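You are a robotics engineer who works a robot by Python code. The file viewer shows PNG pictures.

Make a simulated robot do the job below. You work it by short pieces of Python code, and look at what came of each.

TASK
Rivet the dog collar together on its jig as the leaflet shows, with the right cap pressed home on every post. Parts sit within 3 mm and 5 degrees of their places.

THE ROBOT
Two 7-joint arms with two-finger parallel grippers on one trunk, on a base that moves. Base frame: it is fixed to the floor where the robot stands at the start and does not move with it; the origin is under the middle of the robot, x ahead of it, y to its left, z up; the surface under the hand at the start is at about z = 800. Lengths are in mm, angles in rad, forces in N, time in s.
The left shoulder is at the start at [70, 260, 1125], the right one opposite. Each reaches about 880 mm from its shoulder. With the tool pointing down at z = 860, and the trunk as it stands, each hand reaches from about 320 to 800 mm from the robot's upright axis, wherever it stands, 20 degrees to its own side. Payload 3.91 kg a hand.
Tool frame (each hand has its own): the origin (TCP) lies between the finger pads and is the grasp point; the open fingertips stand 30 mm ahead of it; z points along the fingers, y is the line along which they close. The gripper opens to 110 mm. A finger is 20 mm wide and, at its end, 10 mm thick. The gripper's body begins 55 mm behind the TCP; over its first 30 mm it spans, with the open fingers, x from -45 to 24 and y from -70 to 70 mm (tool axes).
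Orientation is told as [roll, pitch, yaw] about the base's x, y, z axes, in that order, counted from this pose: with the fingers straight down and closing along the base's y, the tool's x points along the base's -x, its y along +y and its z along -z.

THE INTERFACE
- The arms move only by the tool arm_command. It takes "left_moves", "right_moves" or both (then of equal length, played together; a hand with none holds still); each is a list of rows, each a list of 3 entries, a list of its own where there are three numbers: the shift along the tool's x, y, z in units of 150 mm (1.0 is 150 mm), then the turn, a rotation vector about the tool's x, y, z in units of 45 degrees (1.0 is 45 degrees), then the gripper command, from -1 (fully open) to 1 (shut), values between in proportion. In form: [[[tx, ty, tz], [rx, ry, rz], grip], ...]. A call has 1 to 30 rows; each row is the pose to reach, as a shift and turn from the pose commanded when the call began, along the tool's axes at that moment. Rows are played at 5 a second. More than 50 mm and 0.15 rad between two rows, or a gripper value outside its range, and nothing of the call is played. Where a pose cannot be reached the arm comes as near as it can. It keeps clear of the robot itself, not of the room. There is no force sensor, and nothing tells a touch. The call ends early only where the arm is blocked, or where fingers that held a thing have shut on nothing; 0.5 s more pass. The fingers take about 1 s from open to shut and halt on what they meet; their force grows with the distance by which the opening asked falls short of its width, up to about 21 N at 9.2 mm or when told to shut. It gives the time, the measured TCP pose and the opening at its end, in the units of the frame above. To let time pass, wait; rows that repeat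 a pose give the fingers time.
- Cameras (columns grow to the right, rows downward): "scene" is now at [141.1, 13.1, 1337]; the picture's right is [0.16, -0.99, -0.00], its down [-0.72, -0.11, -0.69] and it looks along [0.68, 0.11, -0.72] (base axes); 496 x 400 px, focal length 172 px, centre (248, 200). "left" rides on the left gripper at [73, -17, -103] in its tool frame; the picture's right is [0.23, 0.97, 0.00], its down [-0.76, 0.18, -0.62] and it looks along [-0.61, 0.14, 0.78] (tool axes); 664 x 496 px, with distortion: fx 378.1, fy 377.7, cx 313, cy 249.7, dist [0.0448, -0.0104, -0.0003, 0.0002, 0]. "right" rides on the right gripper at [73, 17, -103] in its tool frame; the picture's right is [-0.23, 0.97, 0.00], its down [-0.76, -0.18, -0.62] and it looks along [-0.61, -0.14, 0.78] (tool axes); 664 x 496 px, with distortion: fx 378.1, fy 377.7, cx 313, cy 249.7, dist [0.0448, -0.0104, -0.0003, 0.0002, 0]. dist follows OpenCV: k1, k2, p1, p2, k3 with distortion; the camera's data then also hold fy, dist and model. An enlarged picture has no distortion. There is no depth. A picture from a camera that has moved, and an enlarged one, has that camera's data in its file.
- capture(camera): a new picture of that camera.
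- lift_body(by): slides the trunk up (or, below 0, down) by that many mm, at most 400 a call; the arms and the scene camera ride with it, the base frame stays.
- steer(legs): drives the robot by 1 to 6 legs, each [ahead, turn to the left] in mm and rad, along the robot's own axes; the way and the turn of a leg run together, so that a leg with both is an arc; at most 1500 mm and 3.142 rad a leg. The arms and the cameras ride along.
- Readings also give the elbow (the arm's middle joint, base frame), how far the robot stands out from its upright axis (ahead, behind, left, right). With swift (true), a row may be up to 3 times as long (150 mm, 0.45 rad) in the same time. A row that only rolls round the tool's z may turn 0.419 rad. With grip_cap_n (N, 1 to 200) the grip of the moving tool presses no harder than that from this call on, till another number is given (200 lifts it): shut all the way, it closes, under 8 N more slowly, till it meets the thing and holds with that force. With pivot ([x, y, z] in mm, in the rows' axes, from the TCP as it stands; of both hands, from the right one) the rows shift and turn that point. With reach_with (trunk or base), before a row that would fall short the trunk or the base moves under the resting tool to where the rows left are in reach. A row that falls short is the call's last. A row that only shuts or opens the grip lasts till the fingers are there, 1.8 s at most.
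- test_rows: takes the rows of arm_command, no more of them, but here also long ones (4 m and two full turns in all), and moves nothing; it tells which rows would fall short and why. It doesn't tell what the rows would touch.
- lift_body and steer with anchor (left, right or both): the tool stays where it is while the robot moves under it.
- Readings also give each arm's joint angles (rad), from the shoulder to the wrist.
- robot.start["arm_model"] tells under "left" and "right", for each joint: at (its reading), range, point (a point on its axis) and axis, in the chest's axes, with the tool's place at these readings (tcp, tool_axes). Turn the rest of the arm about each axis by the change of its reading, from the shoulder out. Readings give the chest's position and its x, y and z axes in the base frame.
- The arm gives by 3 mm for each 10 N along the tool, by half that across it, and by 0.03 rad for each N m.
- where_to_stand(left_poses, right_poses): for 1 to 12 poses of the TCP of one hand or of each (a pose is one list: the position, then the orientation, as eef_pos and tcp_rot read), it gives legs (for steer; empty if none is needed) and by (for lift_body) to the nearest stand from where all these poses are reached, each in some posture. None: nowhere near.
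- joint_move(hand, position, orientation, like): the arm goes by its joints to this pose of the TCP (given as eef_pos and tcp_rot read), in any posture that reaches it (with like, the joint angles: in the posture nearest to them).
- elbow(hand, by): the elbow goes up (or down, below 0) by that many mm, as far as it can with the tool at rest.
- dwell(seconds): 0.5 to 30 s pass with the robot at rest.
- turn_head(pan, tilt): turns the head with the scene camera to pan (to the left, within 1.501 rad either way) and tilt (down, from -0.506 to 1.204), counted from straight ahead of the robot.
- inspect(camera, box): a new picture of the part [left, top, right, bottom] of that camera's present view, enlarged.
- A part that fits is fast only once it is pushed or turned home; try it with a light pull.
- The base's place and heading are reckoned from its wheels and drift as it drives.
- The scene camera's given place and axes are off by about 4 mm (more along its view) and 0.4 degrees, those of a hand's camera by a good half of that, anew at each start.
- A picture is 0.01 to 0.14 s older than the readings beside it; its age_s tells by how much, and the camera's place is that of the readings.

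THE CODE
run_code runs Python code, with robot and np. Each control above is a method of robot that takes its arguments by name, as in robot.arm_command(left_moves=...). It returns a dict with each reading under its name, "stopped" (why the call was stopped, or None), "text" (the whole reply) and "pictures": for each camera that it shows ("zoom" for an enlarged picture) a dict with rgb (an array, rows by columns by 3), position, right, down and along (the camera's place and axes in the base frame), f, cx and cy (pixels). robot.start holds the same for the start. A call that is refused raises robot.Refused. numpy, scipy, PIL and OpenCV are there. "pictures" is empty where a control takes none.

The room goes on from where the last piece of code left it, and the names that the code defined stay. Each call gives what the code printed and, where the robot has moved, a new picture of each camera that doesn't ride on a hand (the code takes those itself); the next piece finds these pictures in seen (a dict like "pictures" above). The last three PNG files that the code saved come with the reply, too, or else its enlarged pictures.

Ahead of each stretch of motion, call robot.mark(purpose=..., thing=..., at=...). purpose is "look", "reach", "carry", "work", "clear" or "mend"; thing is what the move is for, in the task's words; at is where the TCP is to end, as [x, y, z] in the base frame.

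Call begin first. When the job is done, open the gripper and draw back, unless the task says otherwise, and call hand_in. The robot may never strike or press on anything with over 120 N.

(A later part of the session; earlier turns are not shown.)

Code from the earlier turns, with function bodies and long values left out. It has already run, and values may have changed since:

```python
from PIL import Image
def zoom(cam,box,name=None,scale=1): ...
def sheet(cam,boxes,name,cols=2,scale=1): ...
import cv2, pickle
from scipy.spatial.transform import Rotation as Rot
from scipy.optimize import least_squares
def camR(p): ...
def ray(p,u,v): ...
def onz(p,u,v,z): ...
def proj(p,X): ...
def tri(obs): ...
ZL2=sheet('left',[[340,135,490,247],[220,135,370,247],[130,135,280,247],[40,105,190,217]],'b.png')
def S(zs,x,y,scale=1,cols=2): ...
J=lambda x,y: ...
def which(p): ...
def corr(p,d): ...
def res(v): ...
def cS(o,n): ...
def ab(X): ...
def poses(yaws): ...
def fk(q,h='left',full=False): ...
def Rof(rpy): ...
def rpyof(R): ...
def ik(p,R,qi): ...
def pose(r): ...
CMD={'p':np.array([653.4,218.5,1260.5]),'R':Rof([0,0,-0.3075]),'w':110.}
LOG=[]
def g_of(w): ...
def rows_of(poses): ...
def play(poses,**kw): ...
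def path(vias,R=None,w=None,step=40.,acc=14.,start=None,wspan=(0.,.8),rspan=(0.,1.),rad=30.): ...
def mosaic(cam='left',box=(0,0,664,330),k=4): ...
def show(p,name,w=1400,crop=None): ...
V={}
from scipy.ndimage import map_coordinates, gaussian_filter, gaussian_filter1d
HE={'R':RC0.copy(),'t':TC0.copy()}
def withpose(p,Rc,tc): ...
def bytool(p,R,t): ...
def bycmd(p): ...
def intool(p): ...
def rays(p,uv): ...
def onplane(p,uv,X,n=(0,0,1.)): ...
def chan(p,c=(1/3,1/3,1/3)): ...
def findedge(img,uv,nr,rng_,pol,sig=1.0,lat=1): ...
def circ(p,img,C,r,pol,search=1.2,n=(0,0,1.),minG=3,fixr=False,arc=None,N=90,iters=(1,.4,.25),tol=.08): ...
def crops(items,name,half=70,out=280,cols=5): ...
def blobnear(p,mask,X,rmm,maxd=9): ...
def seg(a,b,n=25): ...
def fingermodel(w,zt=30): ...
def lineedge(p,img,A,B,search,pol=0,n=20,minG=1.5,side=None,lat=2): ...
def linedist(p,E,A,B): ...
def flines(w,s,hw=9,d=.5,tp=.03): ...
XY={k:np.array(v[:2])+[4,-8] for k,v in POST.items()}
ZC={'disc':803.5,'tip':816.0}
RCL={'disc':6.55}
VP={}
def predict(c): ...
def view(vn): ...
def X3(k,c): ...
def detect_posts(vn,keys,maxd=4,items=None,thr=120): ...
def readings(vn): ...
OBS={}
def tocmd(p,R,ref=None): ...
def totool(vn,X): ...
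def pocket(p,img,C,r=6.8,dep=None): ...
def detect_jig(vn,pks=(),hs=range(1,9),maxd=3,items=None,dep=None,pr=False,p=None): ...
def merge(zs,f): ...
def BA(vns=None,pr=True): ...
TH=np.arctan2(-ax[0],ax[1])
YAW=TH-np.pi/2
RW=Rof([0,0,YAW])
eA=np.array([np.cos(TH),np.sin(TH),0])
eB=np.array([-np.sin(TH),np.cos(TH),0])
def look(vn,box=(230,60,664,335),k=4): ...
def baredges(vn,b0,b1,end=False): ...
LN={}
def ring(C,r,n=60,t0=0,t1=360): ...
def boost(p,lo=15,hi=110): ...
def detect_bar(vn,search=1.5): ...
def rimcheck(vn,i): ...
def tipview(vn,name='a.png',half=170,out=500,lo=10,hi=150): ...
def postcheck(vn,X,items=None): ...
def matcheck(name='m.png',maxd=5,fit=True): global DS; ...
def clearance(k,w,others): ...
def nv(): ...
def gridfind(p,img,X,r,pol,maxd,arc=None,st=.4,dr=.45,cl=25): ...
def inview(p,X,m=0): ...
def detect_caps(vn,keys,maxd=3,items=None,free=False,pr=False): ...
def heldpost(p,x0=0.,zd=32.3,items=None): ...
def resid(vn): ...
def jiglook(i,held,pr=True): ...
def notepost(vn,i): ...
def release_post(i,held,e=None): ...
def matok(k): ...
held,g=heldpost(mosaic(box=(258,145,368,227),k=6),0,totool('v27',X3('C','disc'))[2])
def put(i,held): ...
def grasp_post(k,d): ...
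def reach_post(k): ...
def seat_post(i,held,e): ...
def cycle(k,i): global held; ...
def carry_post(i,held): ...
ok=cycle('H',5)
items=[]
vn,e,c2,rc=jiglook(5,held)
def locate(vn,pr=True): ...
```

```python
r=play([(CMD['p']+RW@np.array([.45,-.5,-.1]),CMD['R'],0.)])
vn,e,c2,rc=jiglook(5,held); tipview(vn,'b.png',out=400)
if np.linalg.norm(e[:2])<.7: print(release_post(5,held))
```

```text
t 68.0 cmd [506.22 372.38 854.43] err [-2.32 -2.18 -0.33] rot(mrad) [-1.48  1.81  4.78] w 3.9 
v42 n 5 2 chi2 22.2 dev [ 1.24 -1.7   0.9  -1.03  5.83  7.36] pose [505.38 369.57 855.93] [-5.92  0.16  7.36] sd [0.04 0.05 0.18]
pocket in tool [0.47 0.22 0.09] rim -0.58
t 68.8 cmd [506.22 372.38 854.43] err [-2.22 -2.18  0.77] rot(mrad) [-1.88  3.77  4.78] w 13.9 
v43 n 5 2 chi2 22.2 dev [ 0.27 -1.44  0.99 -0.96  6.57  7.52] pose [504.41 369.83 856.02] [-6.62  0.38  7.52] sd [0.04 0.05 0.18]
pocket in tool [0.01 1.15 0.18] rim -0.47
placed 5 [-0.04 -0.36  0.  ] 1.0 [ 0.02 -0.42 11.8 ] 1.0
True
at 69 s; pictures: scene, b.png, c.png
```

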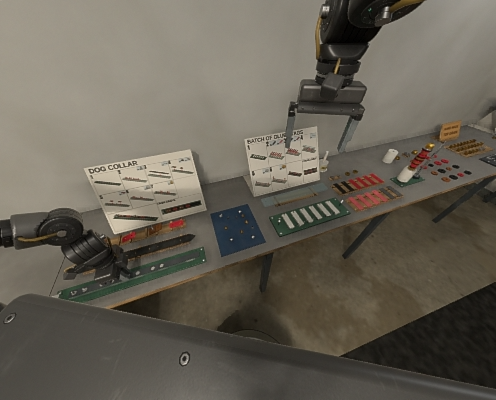

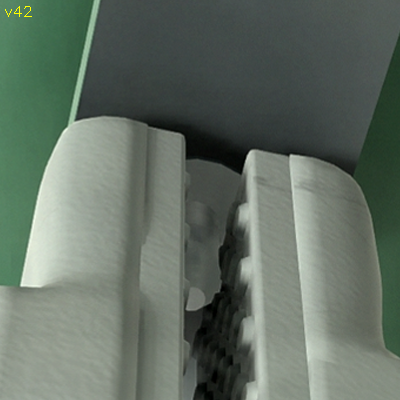

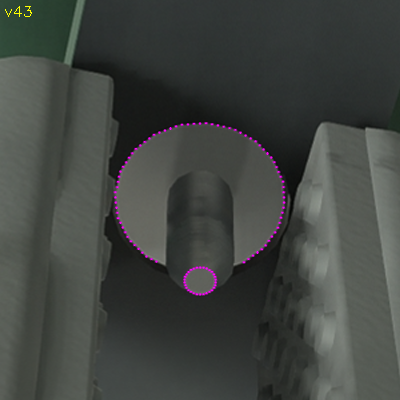

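```python
def carry_post(i,held):
    X=X3('pk%d'%i,'pk')+[0,0,2.8]-RW@held; robot.mark(purpose='carry',thing='rivet post',at=(X-[0,0,3]).round().tolist())
    p,R=tocmd(X+.6*eB-.3*eA,RW); top=max(CMD['p'][2]+44,p[2]+26)
    P=path([np.r_[CMD['p'][:2],top],np.r_[p[:2],top],p+[0,0,2]],R,step=46,acc=11,rad=24)
    r=play(P+[(p,R,0.)])
    return jiglook(i,held)
def put(i,held):
    vn,e,c2,rc=carry_post(i,held); tipview(vn,out=400); resid(vn)
    f,g=postcheck(vn,X3('pk%d'%(i-1),'qd')); o=X3('pk%d'%(i-1),'qd'); print('previous post',f['C']-o,g['C']-o)
    if not(c2<60 and abs(rc)<.25 and np.linalg.norm(e[:2])<2.5): return False
    vn,e,c2,rc=seat_post(i,held,e)
    if not(e[2]<1.0 and np.linalg.norm(e[:2])<.65): return False
    return release_post(i,held,e)
print(cycle('G',6))
```

```text
mat: {'D': 0.0, 'F': 0.0, 'G': 0.0}
t 73.0 cmd [734.12 -10.13 838.34] err [-1.82 -1.27 -0.04] rot(mrad) [-1.88  3.77  4.78] w 13.9 
post in tool [-1.13 -0.81 20.3 ] 0.76 1.0
t 74.1 cmd [733.79 -11.76 838.34] err [-0.79 -1.24  0.06] rot(mrad) [-1.88  3.77  4.78] w 3.9 
v45 n 4 0 chi2 2.9 dev [0.98 0.16 1.13 0.15 1.76 3.14] pose [732.36 -12.86 839.1 ] [-1.69  0.5   3.14] sd [0.06 0.08 0.31]
held: tip [ 0.36  0.1  21.43] 0.69 disc x 0.45
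held [ 0.45  0.1  33.23]
t 78.2 cmd [513.48 339.33 857.83] err [-1.28 -0.43  0.37] rot(mrad) [4.2  4.   2.79] w 4.2 
v46 n 5 2 chi2 27.8 dev [ 0.56 -0.11  1.27  3.93 12.31  7.13] pose [511.95 338.1  859.64] [-11.27   6.33   7.09] sd [0.05 0.06 0.17]
pocket in tool [-0.61  0.19  4.07] rim -0.54
{'h5hole': [0.2, -0.1], 'h6hole': [0.2, -0.2], 'h7hole': [-0.1, -0.1], 'h8hole': [-0.4, 0.2], 'q5qd': [0.1, 0.6]}
previous post [-0.1  -0.29  0.  ] [ 0.02 -0.35 11.8 ]
False
at 78 s; pictures: scene, m.png, b.png, a.png
```

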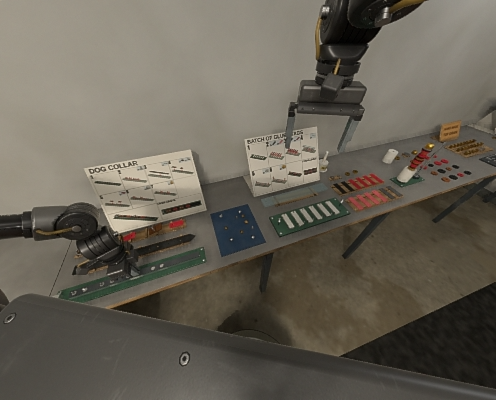

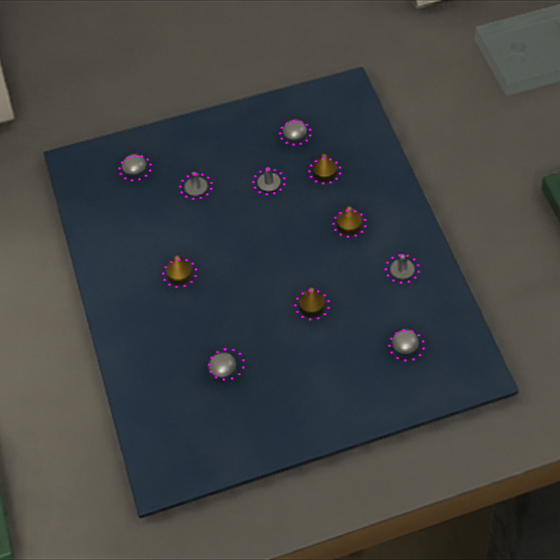

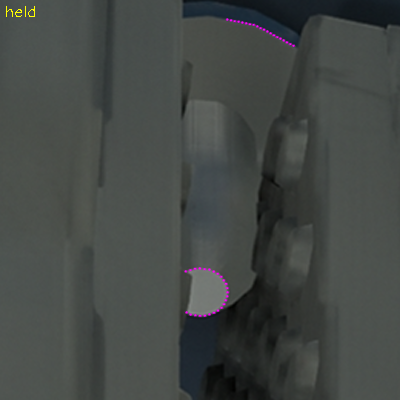

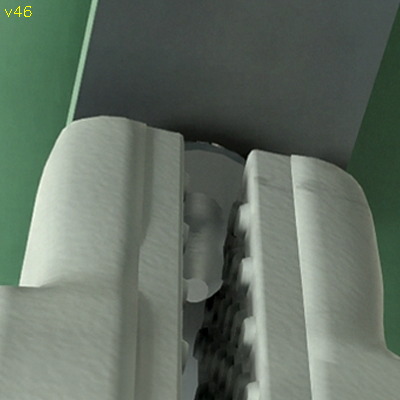

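```python
def locate(vn,pr=True,lsig=1.2):
    p=V[vn]; O=OBS[vn]; X=np.array([X3(k,c) for k,c in O]).reshape(-1,3); uv=np.array([f['uv'] for f in O.values()]).reshape(-1,2); R0,t0=predict(p['cmd'])
    rr=[(i,f['rd'],RCL[c]) for i,((k,c),f) in enumerate(O.items()) if c in RCL and f.get('rd',0)>0]; sg=np.array([f.get('sig',.3) for f in O.values()])[:,None]*.6
    Rr,tr=readings(vn); dr=Rot.from_matrix(Rr@R0.T).as_rotvec()*1e3
    def f(d):
        q=bytool(p,Rot.from_rotvec(d[3:]*1e-3).as_matrix()@R0,t0+d[:3])
        return np.concatenate([((proj(q,X)-uv)/sg).ravel()]+[linedist(q,E,A,B)/np.sqrt(len(E))/lsig for E,A,B in LN.get(vn,[])]+[[(rd*np.linalg.norm(X[i]-q['position'])-r)/.03 for i,rd,r in rr],d[:3]/p.get('psig',1.),d[3:]/[3,5,7.]/np.mean(p.get('psig',1.)),(d[3:]-dr)/2.])
    s=least_squares(f,np.zeros(6)); s=least_squares(f,s.x,loss='soft_l1',f_scale=2.5); d=s.x; VP[vn]=(Rot.from_rotvec(d[3:]*1e-3).as_matrix()@R0,t0+d[:3])
    if pr: print(vn,'n',len(X),len(LN.get(vn,[])),'chi2',round(2*s.cost,1),'dev',d,'rdg',dr,'pose',VP[vn][1])
    return 2*s.cost
for v,i,h in (('v23',2,[-.24,-.04,32.76]),('v28',3,[.18,-.03,32.86]),('v33',4,[-.93,.08,32.59]),('v38',5,[-.62,.06,33.51]),('v39',5,[-.62,.06,33.51]),('v46',6,held)):
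    locate(v); print('   ',totool(v,X3('pk%d'%i,'pk'))-h); resid(v)
z=intool(boost(mosaic(box=(258,145,368,227),k=6)))
E=np.vstack([proj(z,ring(held,6.55,9,-20,40)),proj(z,ring(totool('v46',X3('pk6','pk')),6.8,9,-20,40))])
c=proj(z,[2,0,32])[0]; p=boost(view('v46'),10,200); crops([(z,c,E,''),(p,proj(p,X3('pk5','pk'))[0],proj(p,ring(X3('pk5','pk'),6.8,24)),'')],'a.png',100,640)
```

```text
v23 n 5 3 chi2 10.9 dev [ 0.41 -0.49 -0.34 -1.18  3.86 -3.49] rdg [ 0.18  4.28 -2.65] pose [478.72 504.07 857.97]
    [ 0.65 -0.18  2.88]
{'h1hole': [0.0, -0.2], 'h2hole': [-0.1, 0.2], 'h3hole': [0.0, 0.1], 'h4hole': [0.0, 0.0], 'q1qd': [0.5, 0.2]}
v28 n 5 2 chi2 9.5 dev [ 0.22 -1.07  0.59  1.68  3.64 -3.35] rdg [-0.06  4.37 -4.17] pose [489.01 451.32 858.98]
    [1.   0.1  3.79]
{'h2hole': [0.1, 0.1], 'h3hole': [0.1, -0.1], 'h4hole': [-0.0, 0.0], 'h5hole': [-0.1, -0.1], 'q2qd': [-0.3, -0.0]}
v33 n 5 2 chi2 12.0 dev [ 0.98 -1.17  0.42 -0.67  5.2  -2.04] rdg [-2.47  3.73 -4.64] pose [495.75 421.   858.54]
    [ 1.32 -0.54  3.62]
{'h3hole': [0.1, -0.2], 'h4hole': [0.0, 0.0], 'h5hole': [-0.0, -0.0], 'h6hole': [-0.1, -0.0], 'q3qd': [-0.0, 0.3]}
v38 n 5 2 chi2 21.7 dev [ 0.13  0.47  1.16 -0.02  3.59  6.69] rdg [-3.92 -0.28  5.08] pose [505.07 371.35 860.2 ]
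    [-1.36  0.1   4.36]
{'h4hole': [0.2, -0.2], 'h5hole': [0.2, -0.4], 'h6hole': [-0.2, -0.1], 'h7hole': [-0.6, 0.2], 'q4qd': [0.1, 0.9]}
v39 n 5 2 chi2 21.8 dev [ 0.72 -0.87  1.06 -0.15  4.65  7.32] rdg [-2.84  1.73  4.66] pose [505.88 368.66 855.78]
    [ 1.45 -0.13 -0.06]
{'h4hole': [0.2, -0.2], 'h5hole': [0.2, -0.4], 'h6hole': [-0.1, -0.1], 'h7hole': [-0.6, 0.3], 'q4qd': [0.0, 0.9]}
v46 n 5 2 chi2 37.1 dev [ 0.49 -0.14  1.    4.26  9.8   7.19] rdg [3.16 1.72 3.89] pose [511.87 338.07 859.37]
    [-0.59  0.17  3.8 ]
{'h5hole': [0.2, -0.3], 'h6hole': [0.1, -0.3], 'h7hole': [-0.2, -0.1], 'h8hole': [-0.5, 0.2], 'q5qd': [0.1, 1.3]}
at 78 s; pictures: a.png
```

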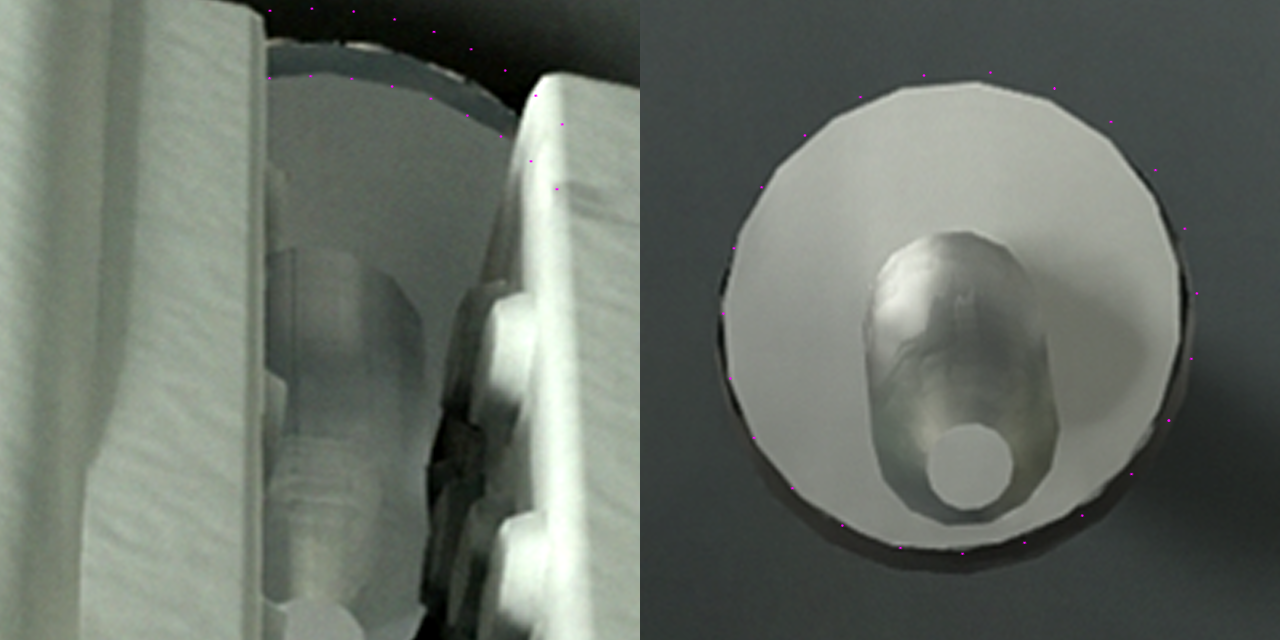

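```python
def rimpts(vn,i,t0,t1,pol,search=1.0,n=40,minG=1.2,r=6.8,off=np.zeros(3)):
    p=view(vn); C=X3('pk%d'%i,'pk')+off; t=np.radians(np.linspace(t0,t1,n)); U=np.cos(t)[:,None]*eB+np.sin(t)[:,None]*eA
    uv=proj(p,C+r*U); nr=proj(p,C+(r+.1)*U)-uv; nr/=np.linalg.norm(nr,axis=1)[:,None]
    E,g=findedge(chan(p),uv,nr,search*10,pol,sig=.8); return E[g>minG]
def locate2(vn,rims,update=True):
    p=V[vn]; O=OBS[vn]; R0,t0=predict(p['cmd']); Rr,tr=readings(vn); dr=Rot.from_matrix(Rr@R0.T).as_rotvec()*1e3
    hk=[k for k in O if k[1]=='hole']; X=np.array([X3(*k) for k in hk]); uv=np.array([O[k]['uv'] for k in hk]); c=X.mean(0)
    mv=lambda Y,d:(Y-c)@Rot.from_euler('z',d[8]*1e-3).as_matrix().T+c+d[6]*eA+d[7]*eB
    def f(d):
        q=bytool(p,Rot.from_rotvec(d[3:6]*1e-3).as_matrix()@R0,t0+d[:3])
        return np.concatenate([((proj(q,mv(X,d))-uv)/.2).ravel()]+[linedist(q,E,A,B)/np.sqrt(len(E))/.8 for E,A,B in LN.get(vn,[])]+[(np.linalg.norm(onplane(q,E,X3('pk%d'%i,'pk'))-X3('pk%d'%i,'pk'),axis=1)-6.8)/.15 for i,E in rims if len(E)]+[d[:3]/1.,d[3:6]/[3,5,7.],(d[3:6]-dr)/2.,d[6:9]/[1,1,3.]])
    d0=np.r_[VP[vn][1]-t0,1e3*Rot.from_matrix(VP[vn][0]@R0.T).as_rotvec(),0,0,0]
    s=least_squares(f,d0,loss='soft_l1'); s=least_squares(f,s.x,loss='cauchy',f_scale=1.5); d=s.x; VP[vn]=(Rot.from_rotvec(d[3:6]*1e-3).as_matrix()@R0,t0+d[:3])
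    print(vn,'chi2',round(2*s.cost,1),'dev',d[:6],'rdg',dr,'strap shift',d[6:],[len(E) for i,E in rims])
    if update:
        for i in range(1,9): XY['h%d'%i]=mv(X3('h%d'%i,'hole')[None],d)[0,:2]
E5=rimpts('v46',5,110,250,1,.5,off=-.6*eB); locate2('v46',[(5,E5)])
f,g=postcheck('v46',X3('pk5','qd')); XY['q5']=f['C'][:2]; print(f['C']-X3('pk5','qd'),g['C']-X3('pk5','qd'))
e=totool('v46',X3('pk6','pk'))-held; print(e)
E=np.vstack([proj(z,ring(held,6.55,9,-20,40)),proj(z,ring(totool('v46',X3('pk6','pk')),6.8,9,-20,40))])
p=boost(view('v46'),10,200); its=[(z,c,E,''),(p,proj(p,X3('pk5','pk'))[0],np.vstack([E5,proj(p,ring(X3('pk5','pk'),6.8,24))]),'')]
for v,i in (('v23',1),('v28',2),('v33',3),('v38',4)):
    p=boost(view(v),10,200); its.append((p,proj(p,X3('pk%d'%i,'pk'))[0],proj(p,ring(X3('pk%d'%i,'pk'),6.8,36)),v))
crops(its,'a.png',100,480,3)
```

```text
v46 chi2 6.6 dev [0.14 0.15 0.16 3.27 1.91 4.13] rdg [3.16 1.72 3.89] strap shift [-0.06 -0.02 -0.65] [39]
[-0.24  0.27  0.  ] [-0.29  0.27 11.8 ]
[-0.85  0.18  2.96]
at 78 s; pictures: a.png
```

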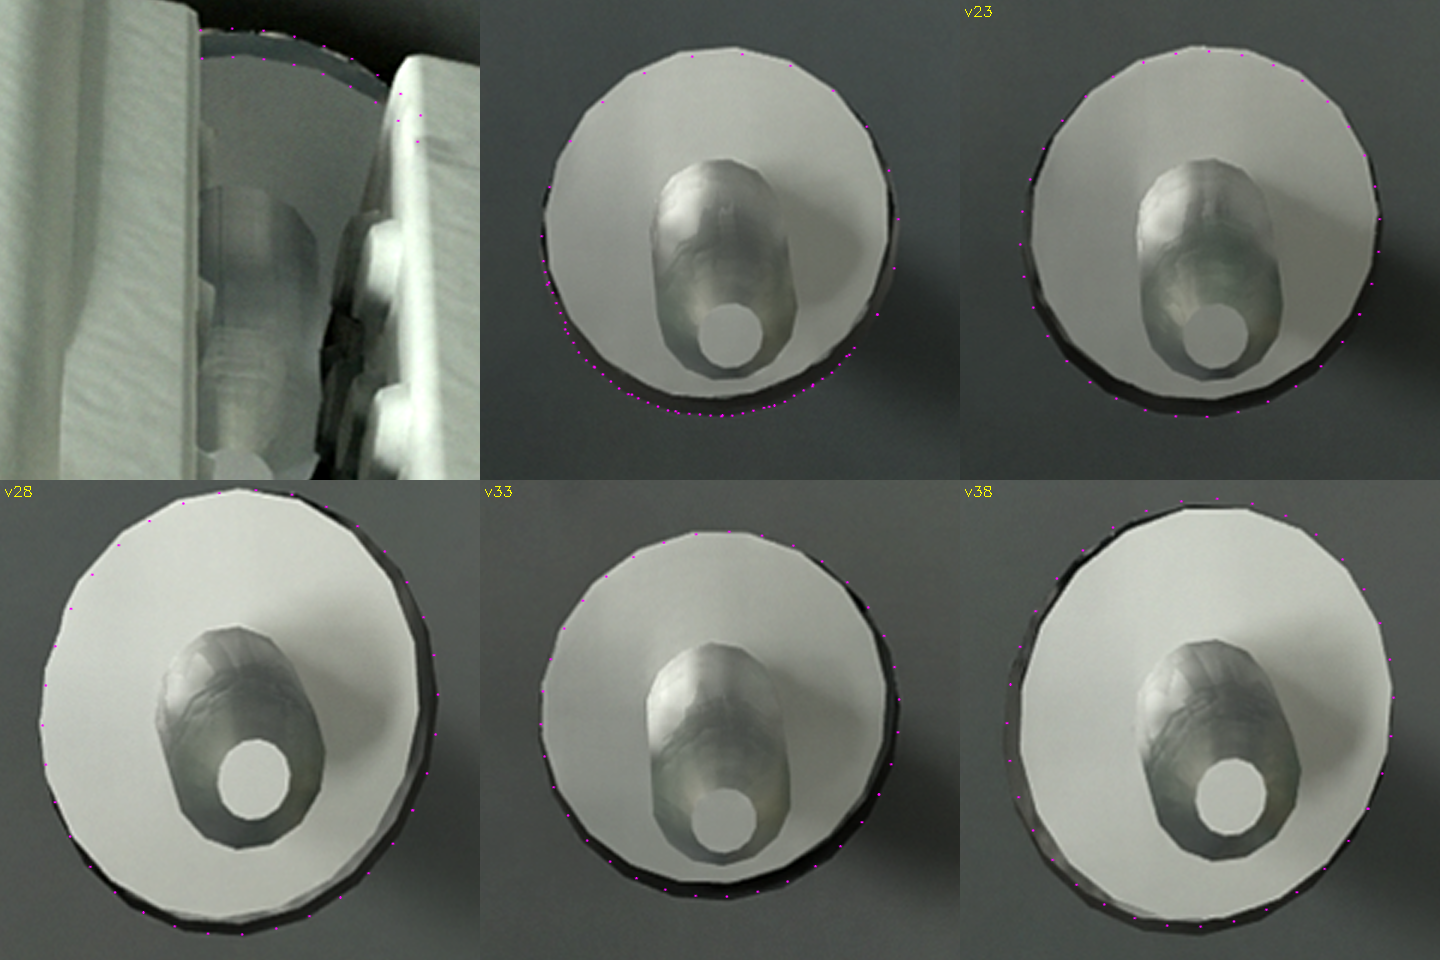

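```python
def jiglook(i,held,pr=True):
    vn=nv(); look(vn,(230,0,664,335)); detect_jig(vn); detect_bar(vn); locate(vn,pr=False)
    for sr in (.6,.3):
        E=rimpts(vn,i-1,100,260,1,sr); locate2(vn,[(i-1,E)],update=False)
    e=totool(vn,X3('pk%d'%i,'pk'))-held; rc=rimcheck(vn,i)
    print('pocket in tool',e,'rim',rc); return vn,e,0,rc
def seat_post(i,held,e):
    p1=CMD['p']+RW@np.array([e[0],e[1]-.05,max(0,e[2]-2.3)]); p2=CMD['p']+RW@np.array([e[0],e[1]-.05,e[2]+.1])
    r=play([(p1,CMD['R'],0.),((p1+p2)/2,CMD['R'],0.),(p2,CMD['R'],0.)])
    o=jiglook(i,held); tipview(o[0],'b.png',out=400); return o
vn,e,c2,rc=seat_post(6,held,e*[.85,1,1])
if e[2]<1.0 and np.linalg.norm(e[:2])<.65: print(release_post(6,held,e))
```

```text
t 79.1 cmd [513.75 338.64 854.78] err [-0.35 -0.94  1.52] rot(mrad) [3.8  5.96 2.79] w 4.2 
v47 chi2 7.4 dev [ 0.83 -0.34  0.59  3.    2.87  3.44] rdg [2.77 3.01 3.29] strap shift [-0.03 -0.03 -0.25] [36]
v47 chi2 10.9 dev [ 0.83 -0.34  0.6   3.01  2.94  3.42] rdg [2.77 3.01 3.29] strap shift [-0.02 -0.03 -0.28] [37]
pocket in tool [ 0.5  -0.49  0.35] rim -0.18
at 79 s; pictures: scene, b.png
```

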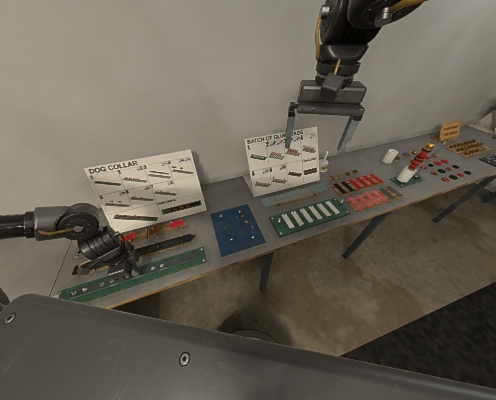

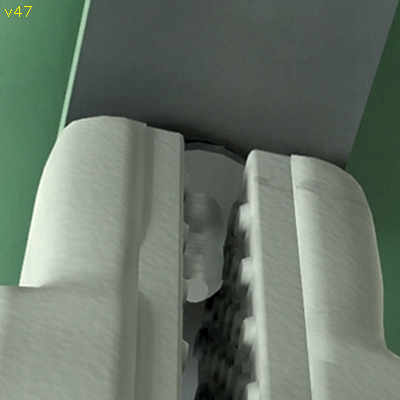

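```python
r=play([(CMD['p']+RW@np.array([.45,-.4,.3]),CMD['R'],0.)])
vn,e,c2,rc=jiglook(6,held); tipview(vn,'b.png',out=400)
if np.linalg.norm(e[:2])<.6: print(release_post(6,held))
```

```text
t 79.6 cmd [513.27 339.   854.48] err [-2.47 -1.2  -0.58] rot(mrad) [2.24 3.6  2.79] w 4.2 
v48 chi2 7.2 dev [ 0.56 -0.61  0.11  2.41  1.73  3.47] rdg [0.81 1.2  3.47] strap shift [-0.03 -0.04  0.08] [36]
v48 chi2 9.0 dev [ 0.56 -0.61  0.11  2.41  1.72  3.47] rdg [0.81 1.2  3.47] strap shift [-0.03 -0.04  0.08] [36]
pocket in tool [ 0.29  0.19 -0.44] rim -0.37
t 80.5 cmd [513.27 339.   854.48] err [-2.27 -1.   -0.38] rot(mrad) [1.84 5.55 2.79] w 14.1 
v49 chi2 7.5 dev [ 0.74 -0.34  0.27  2.08  2.88  3.62] rdg [0.6  2.68 3.64] strap shift [-0.04 -0.03  0.03] [36]
v49 chi2 10.2 dev [ 0.74 -0.34  0.27  2.09  2.89  3.63] rdg [0.6  2.68 3.64] strap shift [-0.04 -0.03  0.04] [36]
pocket in tool [ 0.06  0.   -0.29] rim -0.16
placed 6 [-0.22 -0.02  0.  ] 0.96 [-0.23 -0.03 11.8 ] 1.0
True
at 81 s; pictures: scene, b.png, c.png
```

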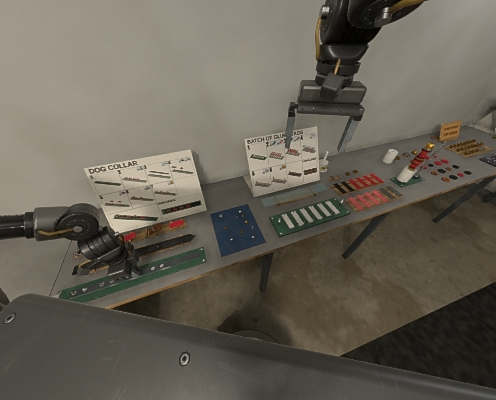

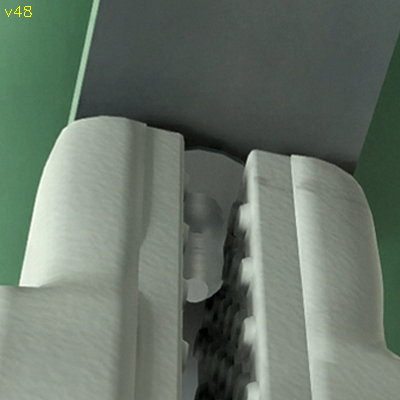

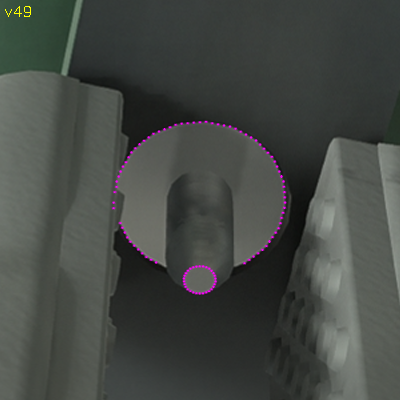

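```python
STEADY=np.array([.65,-.55,.3])
def devof(vn): return VP[vn][1]-predict(V[vn]['cmd'])[1]
def carry_post(i,held):
    X=X3('pk%d'%i,'pk')+[0,0,3.0]-RW@held; robot.mark(purpose='carry',thing='rivet post',at=(X-[0,0,3.2]).round().tolist())
    p,R=tocmd(X-STEADY,RW); top=max(CMD['p'][2]+44,p[2]+26)
    P=path([np.r_[CMD['p'][:2],top],np.r_[p[:2],top],p+[0,0,2]],R,step=46,acc=11,rad=24)
    r=play(P+[(p,R,0.)])
    return jiglook(i,held)
def put(i,held):
    vn,e,c2,rc=carry_post(i,held); tipview(vn,out=400)
    f,g=postcheck(vn,X3('pk%d'%(i-1),'qd')); o=X3('pk%d'%(i-1),'qd'); print('previous post',f['C']-o,g['C']-o); XY['q%d'%(i-1)]=f['C'][:2]
    if not(len(OBS[vn])>=2 and np.linalg.norm(e[:2])<2.5): return False
    e=e-RW.T@(.55*(STEADY-devof(vn)))
    vn,e,c2,rc=seat_post(i,held,e)
    if not(e[2]<1.0 and np.linalg.norm(e[:2])<.65): return False
    return release_post(i,held,e)
print(cycle('F',7))
```

```text
mat: {'D': 0.0, 'F': 0.0}
t 84.7 cmd [731.16 -51.96 838.4 ] err [-2.86 -0.14 -0.7 ] rot(mrad) [1.84 5.55 2.79] w 14.1 
post in tool [-1.1  -0.68 20.3 ] 0.79 1.0
t 85.8 cmd [730.93 -53.54 838.4 ] err [-2.73  0.84 -0.1 ] rot(mrad) [2.04 4.57 0.79] w 3.8 
v51 n 6 0 chi2 8.2 dev [-0.24  1.    0.95  2.1   4.68  1.22] rdg [0.8  3.54 1.93] pose [728.24 -53.8  838.92]
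held: tip [ 0.13  0.03 21.25] 0.64 disc x 0.12
held [ 0.12  0.03 33.05]
t 89.7 cmd [523.74 287.88 857.65] err [-3.14 -0.38  0.65] rot(mrad) [1.86 0.46 1.79] w 3.9 
v52 chi2 2.6 dev [ 0.57  0.43  0.15 -0.55 -0.71  1.97] rdg [-0.39 -0.54  1.36] strap shift [ 0.07 -0.01  0.32] [40]
v52 chi2 3.0 dev [ 0.57  0.43  0.15 -0.55 -0.71  1.97] rdg [-0.39 -0.54  1.36] strap shift [ 0.07 -0.01  0.32] [40]
pocket in tool [-0.95 -0.14  2.85] rim 0.03
previous post [-0.17  0.18  0.  ] [-0.22  0.2  11.8 ]
t 90.6 cmd [523.7  287.45 854.62] err [-2.6  -0.15 -0.12] rot(mrad) [1.86 0.46 1.79] w 3.9 
v53 chi2 2.6 dev [ 0.78 -0.08  0.1  -0.61 -1.54  1.57] rdg [-0.73 -1.64  1.04] strap shift [ 0.09 -0.01  0.47] [40]
v53 chi2 2.5 dev [ 0.78 -0.08  0.1  -0.61 -1.54  1.56] rdg [-0.73 -1.64  1.04] strap shift [ 0.09 -0.01  0.47] [40]
pocket in tool [ 0.01 -0.14 -0.23] rim -0.05
t 91.4 cmd [523.7  287.45 854.62] err [-2.5  -0.05  0.38] rot(mrad) [1.86 0.46 1.79] w 14.1 
v54 chi2 3.1 dev [ 0.88 -0.02  0.57 -0.88 -1.05  1.43] rdg [-0.59 -0.85  0.9 ] strap shift [ 0.08 -0.06  0.42] [40]
v54 chi2 3.3 dev [ 0.88 -0.02  0.57 -0.88 -1.05  1.41] rdg [-0.59 -0.85  0.9 ] strap shift [ 0.08 -0.06  0.41] [40]
pocket in tool [-0.03 -0.23  0.23] rim 0.06
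placed 7 [0.08 0.19 0.  ] 0.93 [ 0.03  0.19 11.8 ] 1.0
True
at 91 s; pictures: scene, a.png, b.png, c.png
```

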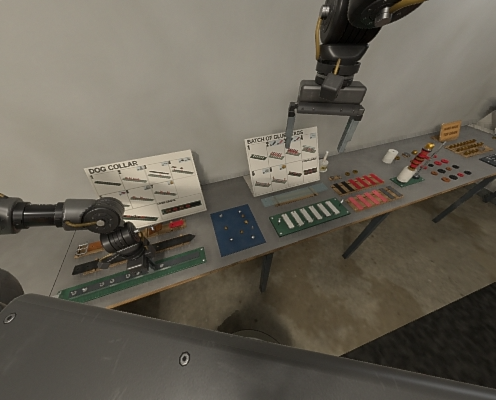

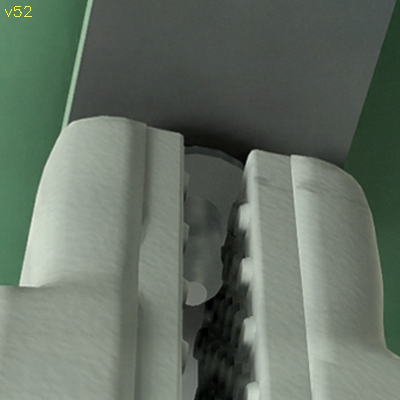

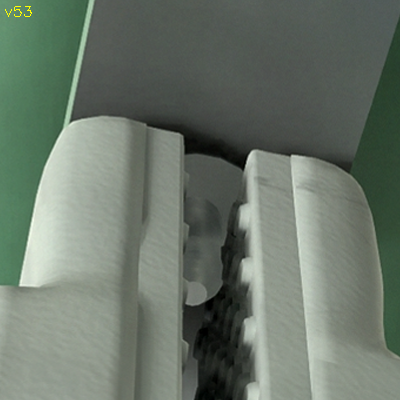

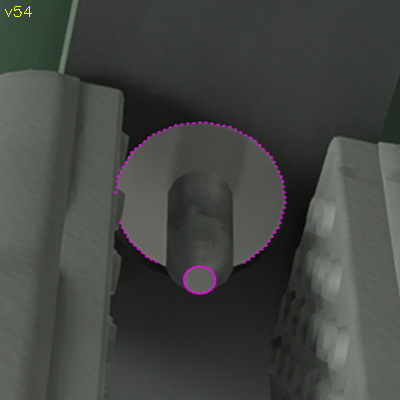

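```python
STEADY=np.array([.7,-.3,.3]); print(cycle('D',8))
```

```text
mat: {'D': 0.0}
t 95.5 cmd [ 660.5  -118.16  838.41] err [-1.3  -0.94 -0.41] rot(mrad) [1.86 0.46 1.79] w 14.1 
post in tool [ 0.07 -1.15 20.3 ] 0.69 1.0
t 97.1 cmd [ 659.67 -118.66  838.41] err [-0.97 -0.14 -0.91] rot(mrad) [0.87 5.35 0.78] w 4.3 
v56 n 6 0 chi2 6.9 dev [ 0.88  0.67  0.69 -0.98  4.84 -0.76] rdg [-1.37  4.21  1.39] pose [ 658.04 -119.19  838.66]
held: tip [-0.9  -0.04 20.99] 0.61 disc x -0.92
held [-0.92 -0.04 32.79]
t 101.3 cmd [529.89 257.38 857.45] err [-1.69  0.02 -1.15] rot(mrad) [0.87 5.35 0.78] w 4.3 
v57 chi2 6.8 dev [ 1.06 -0.15  0.16 -0.89  3.18  1.27] rdg [-1.11  3.72  0.94] strap shift [ 0.14 -0.01 -0.53] [40]
v57 chi2 4.4 dev [ 1.06 -0.15  0.16 -0.9   3.16  1.25] rdg [-1.11  3.72  0.94] strap shift [ 0.14 -0.01 -0.53] [40]
pocket in tool [-0.06 -0.27  2.86] rim -0.04
previous post [0.06 0.34 0.  ] [ 0.01  0.34 11.8 ]
t 102.3 cmd [529.79 257.33 854.41] err [-1.89 -0.73 -0.91] rot(mrad) [0.87 5.35 0.78] w 4.3 
v58 chi2 3.9 dev [ 0.94 -0.07  0.23 -1.48  2.92  0.82] rdg [-1.88  3.37  0.39] strap shift [ 0.1  -0.03 -0.68] [40]
v58 chi2 3.7 dev [ 0.94 -0.07  0.23 -1.48  2.92  0.82] rdg [-1.88  3.37  0.39] strap shift [ 0.1  -0.03 -0.68] [40]
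pocket in tool [-0.13 -0.07 -0.1 ] rim 0.0
t 103.1 cmd [529.79 257.33 854.41] err [-1.69 -0.63 -0.51] rot(mrad) [0.67 6.33 0.78] w 13.9 
v59 chi2 6.5 dev [ 1.12  0.04  0.68 -1.57  3.72  0.86] rdg [-2.07  4.42  0.44] strap shift [ 0.13 -0.05 -0.6 ] [40]
v59 chi2 6.5 dev [ 1.12  0.04  0.68 -1.57  3.73  0.86] rdg [-2.07  4.42  0.44] strap shift [ 0.13 -0.05 -0.61] [40]
pocket in tool [-0.2  -0.24  0.35] rim -0.02
placed 8 [-0.04  0.1   0.  ] 0.85 [-0.08  0.08 11.8 ] 1.0
True
at 103 s; pictures: scene, a.png, b.png, c.png
```

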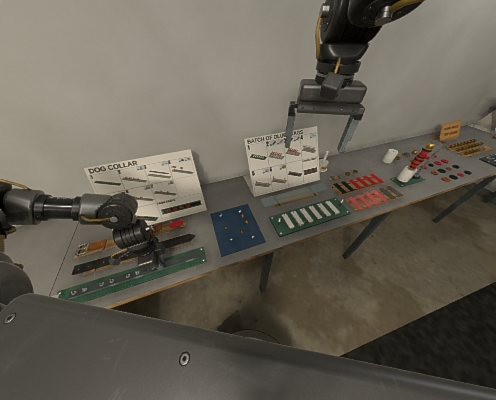

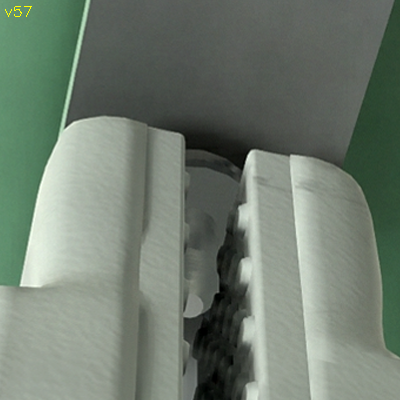

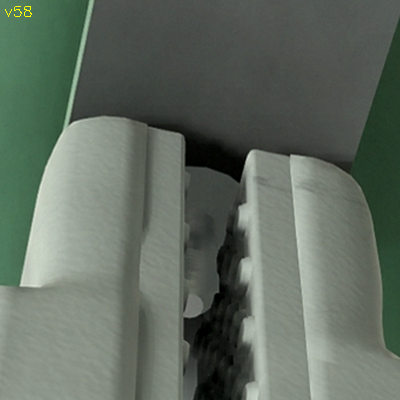

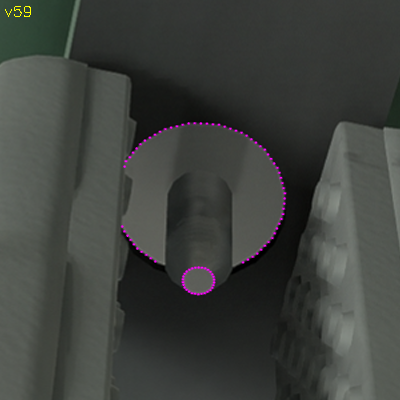

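```python
def ortho(p,o,z,arng,brng,s=4,u=None,grid=10):
    ub=eB if u is None else u; ua=np.array([ub[1],-ub[0],0])
    bs=np.arange(brng[1],brng[0],-1/s)-.5/s; as_=np.arange(arng[1],arng[0],-1/s)-.5/s; B,A=np.meshgrid(bs,as_)
    X=np.r_[o[:2],z]+A.reshape(-1,1)*ua+B.reshape(-1,1)*ub; uv=proj(p,X).reshape(A.shape+(2,)).astype(np.float32)-.5
    a=cv2.remap(p['rgb'],uv[...,0],uv[...,1],cv2.INTER_LINEAR); a=(255*(a/255.)**.7).astype(np.uint8)
    for b in np.arange(np.ceil(brng[0]/grid)*grid,brng[1],grid):
        x=int((brng[1]-b)*s); cv2.line(a,(x,0),(x,6),(255,255,0),1)
        if b%(2*grid)==0: cv2.putText(a,'%d'%b,(x-14,18),0,.35,(255,255,0),1)
    for q in np.arange(np.ceil(arng[0]/grid)*grid,arng[1],grid):
        y=int((arng[1]-q)*s); cv2.line(a,(0,y),(6,y),(255,255,0),1); cv2.putText(a,'%d'%q,(8,y+4),0,.35,(255,255,0),1)
    return a
h1,h8=X3('h1','hole'),X3('h8','hole'); us=(h1-h8)/np.linalg.norm(h1-h8); ua=np.array([us[1],-us[0],0]); print('strap yaw vs jig (mrad)',1e3*(np.arctan2(-us[0],us[1])-TH))
Image.fromarray(np.vstack([ortho(view(v),h1,ZC['hole'],(-35,35),(-460,30),3,us) for v in ('s0','v7','v6','v59','v1')])).save('a.png')
for vn,b0,b1 in (('v7',-40,5),('v6',-200,-130),('v54',-200,-170),('v59',-330,-260)):
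    p=view(vn); img=chan(p,(1,0,0))
    E=lineedge(p,img,h1+18*ua+b0*us,h1+18*ua+b1*us,2,1,side=ua); a=((onplane(p,E,h1)-h1)@ua).mean()
    E=lineedge(p,img,h1-20*ua+b0*us,h1-20*ua+b1*us,2.5,1,side=-ua); Q=onplane(p,E,h1-a*ua,ua); print(vn,'half width',a,'thickness',ZC['hole']-Q[:,2].mean())
# middle rail
X,e=tri([(view('v6'),1016*1.49786,462*1.49786),(view('s0'),*proj(view('s0'),onz(*S([withpose(z,camR(view('s0')),view('s0')['position']) for z in ZL2],892,196),812))[0])]); print('rail corner',(X-h1)@ua,(X-h1)@us,X[2],e)
X,e=tri([(view('v7'),902*1.49786,348*1.49786),(view('s0'),*proj(view('s0'),onz(*S([withpose(z,camR(view('s0')),view('s0')['position']) for z in ZL2],434,19),812))[0])]); print('board corner',(X-h1)@ua,(X-h1)@us,X[2],e)
print({i:((XY['q%d'%i]-XY['pk%d'%i])@np.array([eA[:2],eB[:2]]).T).round(2) for i in range(1,9)})
```

```text
strap yaw vs jig (mrad) -6.515182610187992
v7 half width 18.92120461365419 thickness 4.279239213126061
v6 half width 19.01685069438739 thickness 3.917570480028303
code55:17: RuntimeWarning: Mean of empty slice.
  E=lineedge(p,img,h1+18*ua+b0*us,h1+18*ua+b1*us,2,1,side=ua); a=((onplane(p,E,h1)-h1)@ua).mean()
numpy/_core/_methods.py:144: RuntimeWarning: invalid value encountered in scalar divide
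  ret = ret.dtype.type(ret / rcount)
v54 half width nan thickness nan
v59 half width 19.1513608897861 thickness 3.6537249270486427
rail corner 32.44970497250289 -209.73017961536831 807.0385654389249 [0.15, 0.15]
board corner -22.87578100316285 -13.872288716551187 801.9667319132923 [0.23, 0.23]
{1: array([0.12, 0.35]), 2: array([-0.41,  0.09]), 3: array([-0.26,  0.07]), 4: array([ 0.27, -0.14]), 5: array([-0.18,  0.31]), 6: array([-0.14,  0.21]), 7: array([0.12, 0.32]), 8: array([-0.02,  0.11])}
at 103 s; pictures: a.png
```

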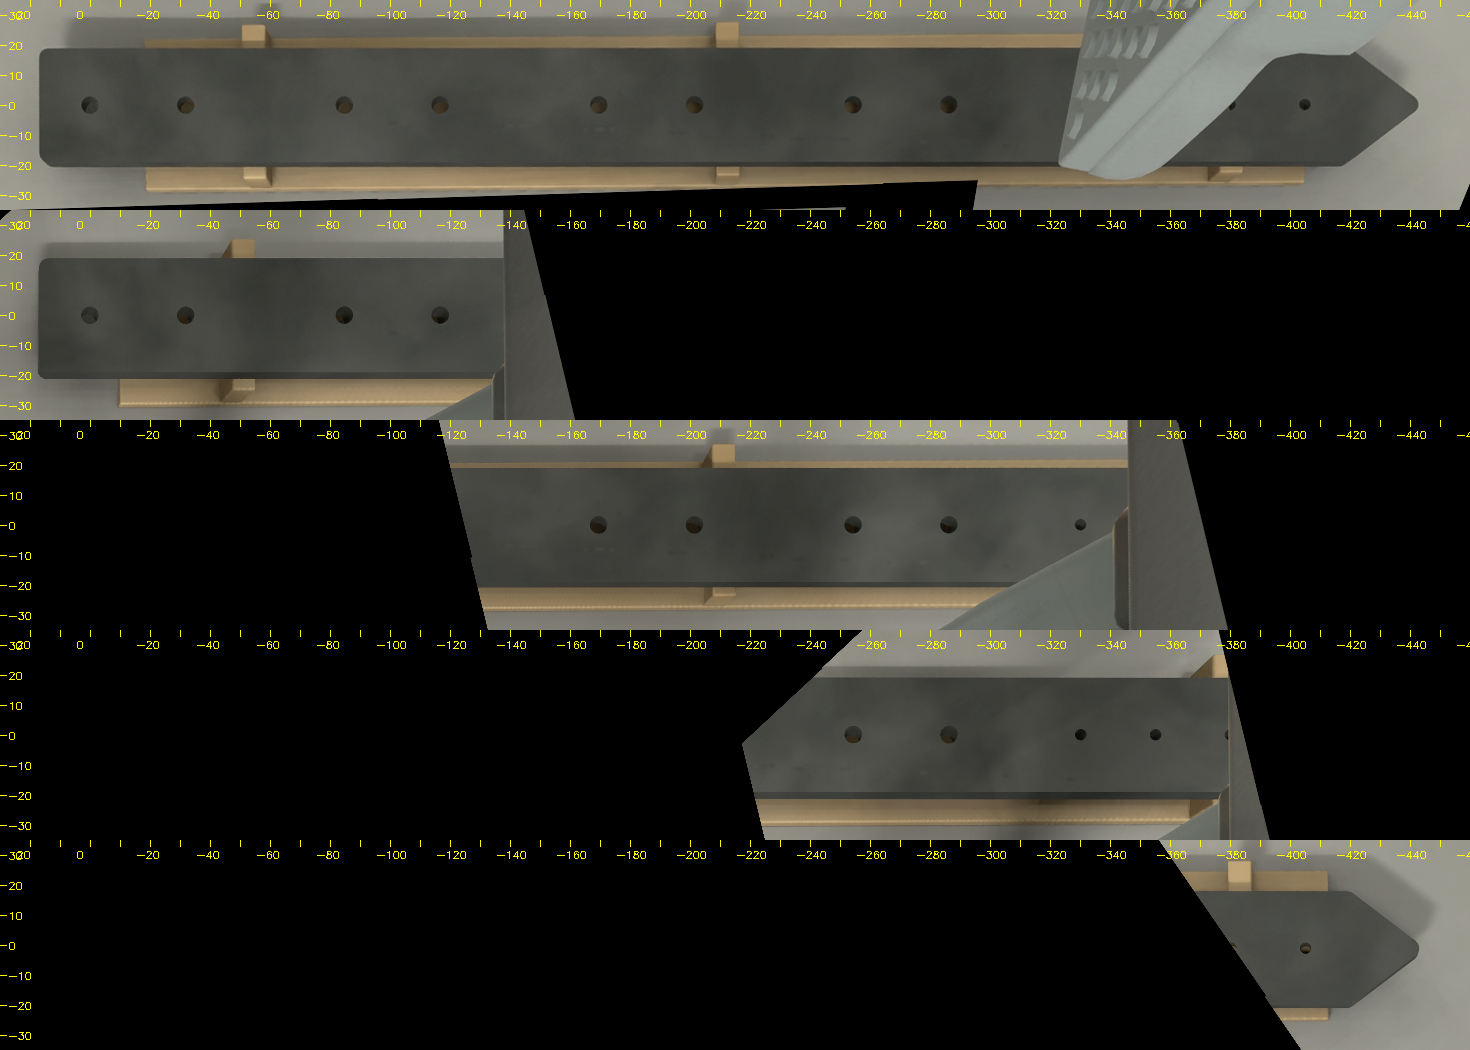

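```python
BG=-196.
X=h1+BG*us; X[2]=838.5; Rs=Rof([0,0,np.arctan2(-us[0],us[1])-np.pi/2])
robot.mark(purpose='reach',thing='collar strap',at=X.round().tolist())
p,R=tocmd(X-[.6,-.2,.4],Rs)
r=play(path([CMD['p']+[0,0,30],np.r_[p[:2],CMD['p'][2]+26],p],R,54,step=30,acc=9,rad=20,wspan=(.08,.55)))
look('g1',(0,0,664,345)); detect_jig('g1',pr=True)
ZC['qt']=ZC['qd']+11.8
def detect_q(vn,ii,pr=False,disc=True):
    for i in ii:
        if not inview(view(vn),X3('q%d'%i,'qd'),60): continue
        f,g=postcheck(vn,X3('q%d'%i,'qd'))
        if pr and f and g: print(i,f['C']-X3('q%d'%i,'qd'),round(f['q'],2),g['C']-X3('q%d'%i,'qt'),round(g['q'],2))
        if f and f['q']>.7:
            f['rd']=0; f['sig']=1.; OBS[vn]['q%d'%i,'qd']=f
            if g and g['q']>.7: g['rd']=0; g['sig']=1.; OBS[vn]['q%d'%i,'qt']=g
detect_q('g1',range(1,9),True); locate('g1'); resid('g1'); print(totool('g1',h1+BG*us)); print(show(V['g1'],'a.png'))
```

```text
t 105.6 cmd [602.44 381.09 837.63] err [-2.04 -1.79  0.27] rot(mrad) [ 3.85  5.93 -2.69] w 53.8 
h5 [595.93 406.   816.82] 2.9 1.0
h6 [602.08 374.83 816.82] 2.9 1.0
h7 [612.2  323.49 816.82] 2.61 0.88
5 [0.29 0.31 0.  ] 0.93 [0.28 0.43 0.  ] 0.83
6 [0.25 0.32 0.  ] 0.93 [0.23 0.45 0.  ] 1.0
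g1 n 6 0 chi2 13.8 dev [-0.09 -0.33  0.18  1.58  1.21 -1.46] rdg [ 1.49  4.06 -2.83] pose [600.26 379.61 838.28]
{'h5hole': [0.1, -0.5], 'h6hole': [-0.4, 0.8], 'q5qd': [-0.2, -0.6], 'q5qt': [-0.1, 0.4], 'q6qd': [0.4, -0.4], 'q6qt': [0.5, 0.4]}
[-0.04  0.72 21.46]
1.8578571428571429
at 106 s; pictures: scene, a.png
```

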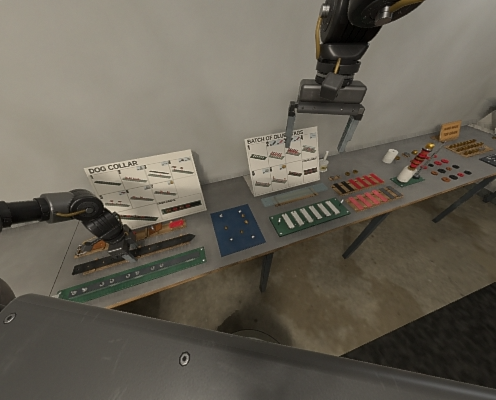

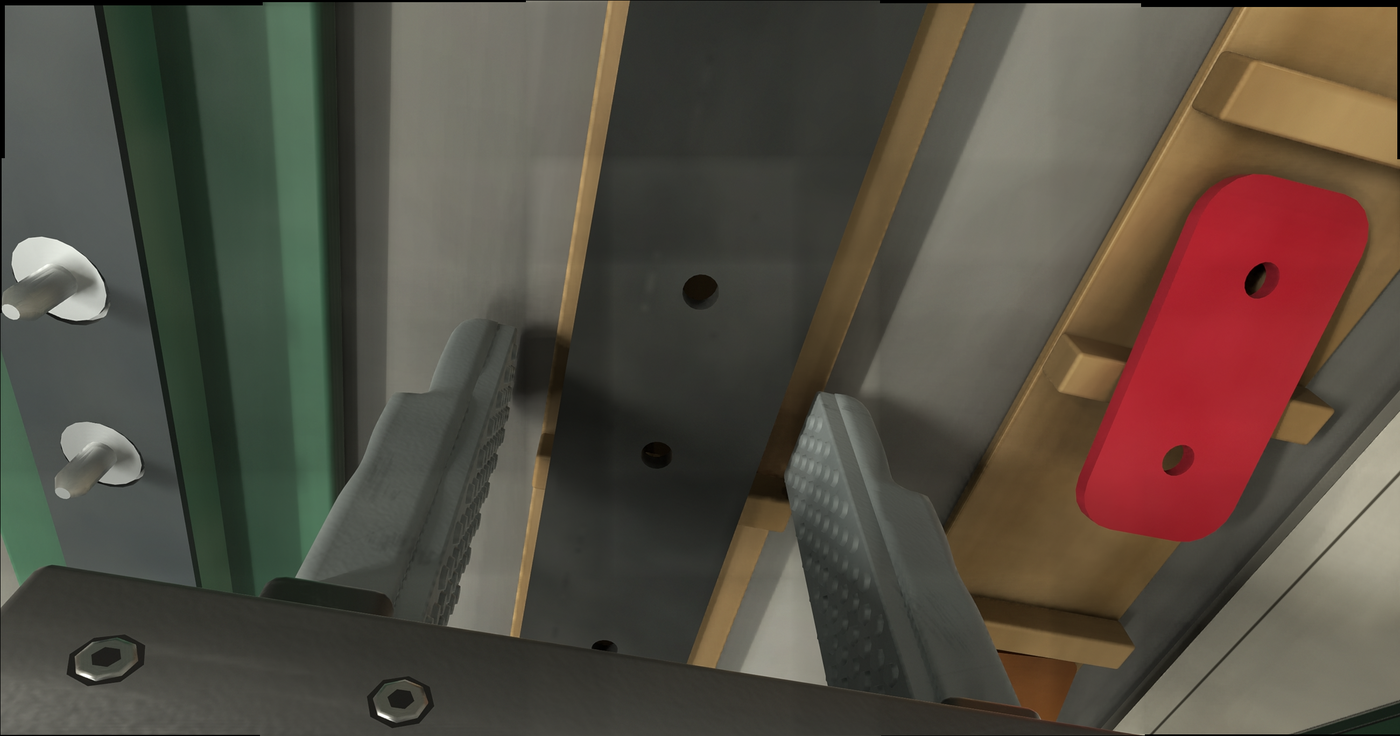

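```python
r=play([(CMD['p']+.4*eA,CMD['R'],44.),(CMD['p']+.4*eA,CMD['R'],0.)],grip_cap_n=200)
look('g2',(0,0,664,345)); detect_jig('g2',pr=True); detect_q('g2',range(1,9)); locate('g2'); resid('g2')
def strap_in_hand(vn,T0,items=None,zsig=.15):
    # T0=(R,t): strap frame (origin h1 top, x along +b, y along +a, z down) in tool frame
    q=intool(V[vn]); blue=gaussian_filter(chan(q,(0,.3,.7)),1); grey=chan(q); R0,t0=T0; Hs=[]; Ls=[]
    for i in (5,6,7):
        c=np.array([SB[i-1],0,0]); f=circ(q,blue,R0@c+t0,2.9,0,.6,N=60,minG=.7,fixr=True,arc=(lambda t:np.abs(t)>115) if i==7 else None)
        if f and f['q']>.6: Hs.append((c,f))
    for s in (-1,1):
        for b0,b1 in ((BG+20,BG+55),(BG-52,BG-22)):
            A,B=np.array([b0,19.*s,0]),np.array([b1,19.*s,0]); E=lineedge(q,grey,R0@A+t0,R0@B+t0,1.,1,side=[0,s,0],minG=1.)
            if len(E)>8: Ls.append((E,A,B))
    c0=np.array([BG,0,0]); m0=R0@c0+t0
    def T(d):
        R=Rot.from_rotvec(d[3:]*1e-3).as_matrix()@R0; return R,m0+d[:3]-R@c0
    def f(d):
        R,t=T(d); return np.concatenate([(proj(q,R@c+t)[0]-h['uv'])/(.25 if c[0]>-230 else .5) for c,h in Hs]+[linedist(q,E,R@A+t,R@B+t)/np.sqrt(len(E))/.5 for E,A,B in Ls]+[d[:3]/[2,2,zsig],d[3:]/[5,20,20]])
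    s=least_squares(f,np.zeros(6)); R,t=T(s.x)
    print('strap in hand',len(Hs),len(Ls),'chi2',round(2*s.cost,1),'grip pt',R@c0+t,'rot',1e3*Rot.from_matrix(R).as_rotvec())
    if items is not None: items.append((q,proj(q,[8,0,22])[0],np.vstack([h['E'] for c,h in Hs]+[l[0] for l in Ls]),vn))
    return R,t
SB=np.array([(XY['pk%d'%i]-XY['pk1'])@eB[:2] for i in range(1,9)]); print(SB)
TS=(VP['g2'][0].T@Rs,totool('g2',h1)); print(1e3*Rot.from_matrix(TS[0]).as_rotvec(),totool('g2',h1+BG*us)); items=[]; TS=strap_in_hand('g2',TS,items); crops(items,'a.png',620,900)
SC0=mosaic('scene',(50,215,212,308),6); show(SC0,'b.png',1400)
```

```text
t 106.8 cmd [602.84 381.17 837.63] err [-2.04 -1.87  0.57] rot(mrad) [ 1.64 -3.67 -2.69] w 37.6 
h5 [595.38 406.03 816.82] 2.89 1.0
h6 [601.51 374.98 816.82] 2.88 1.0
h7 [611.65 323.68 816.82] 2.79 0.9
g2 n 6 0 chi2 19.9 dev [ 0.16 -0.1   0.84 -1.19 -6.09 -1.99] rdg [-0.11 -5.34 -2.49] pose [600.9  379.92 838.94]
{'h5hole': [0.2, -0.3], 'h6hole': [-0.0, -0.0], 'h7hole': [-0.5, 0.4], 'q5qd': [-0.7, 0.8], 'q6qd': [0.3, -0.6], 'q6qt': [1.0, -0.1]}
[   0.    -31.93  -84.79 -116.72 -169.58 -201.51 -254.37 -286.29]
[ 5.75  2.33 -1.99] [-0.13 -0.11 22.11]
strap in hand 3 4 chi2 1.9 grip pt [-0.22 -0.08 22.25] rot [ 5.98  0.98 -2.32]
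at 107 s; pictures: scene, a.png, b.png
```

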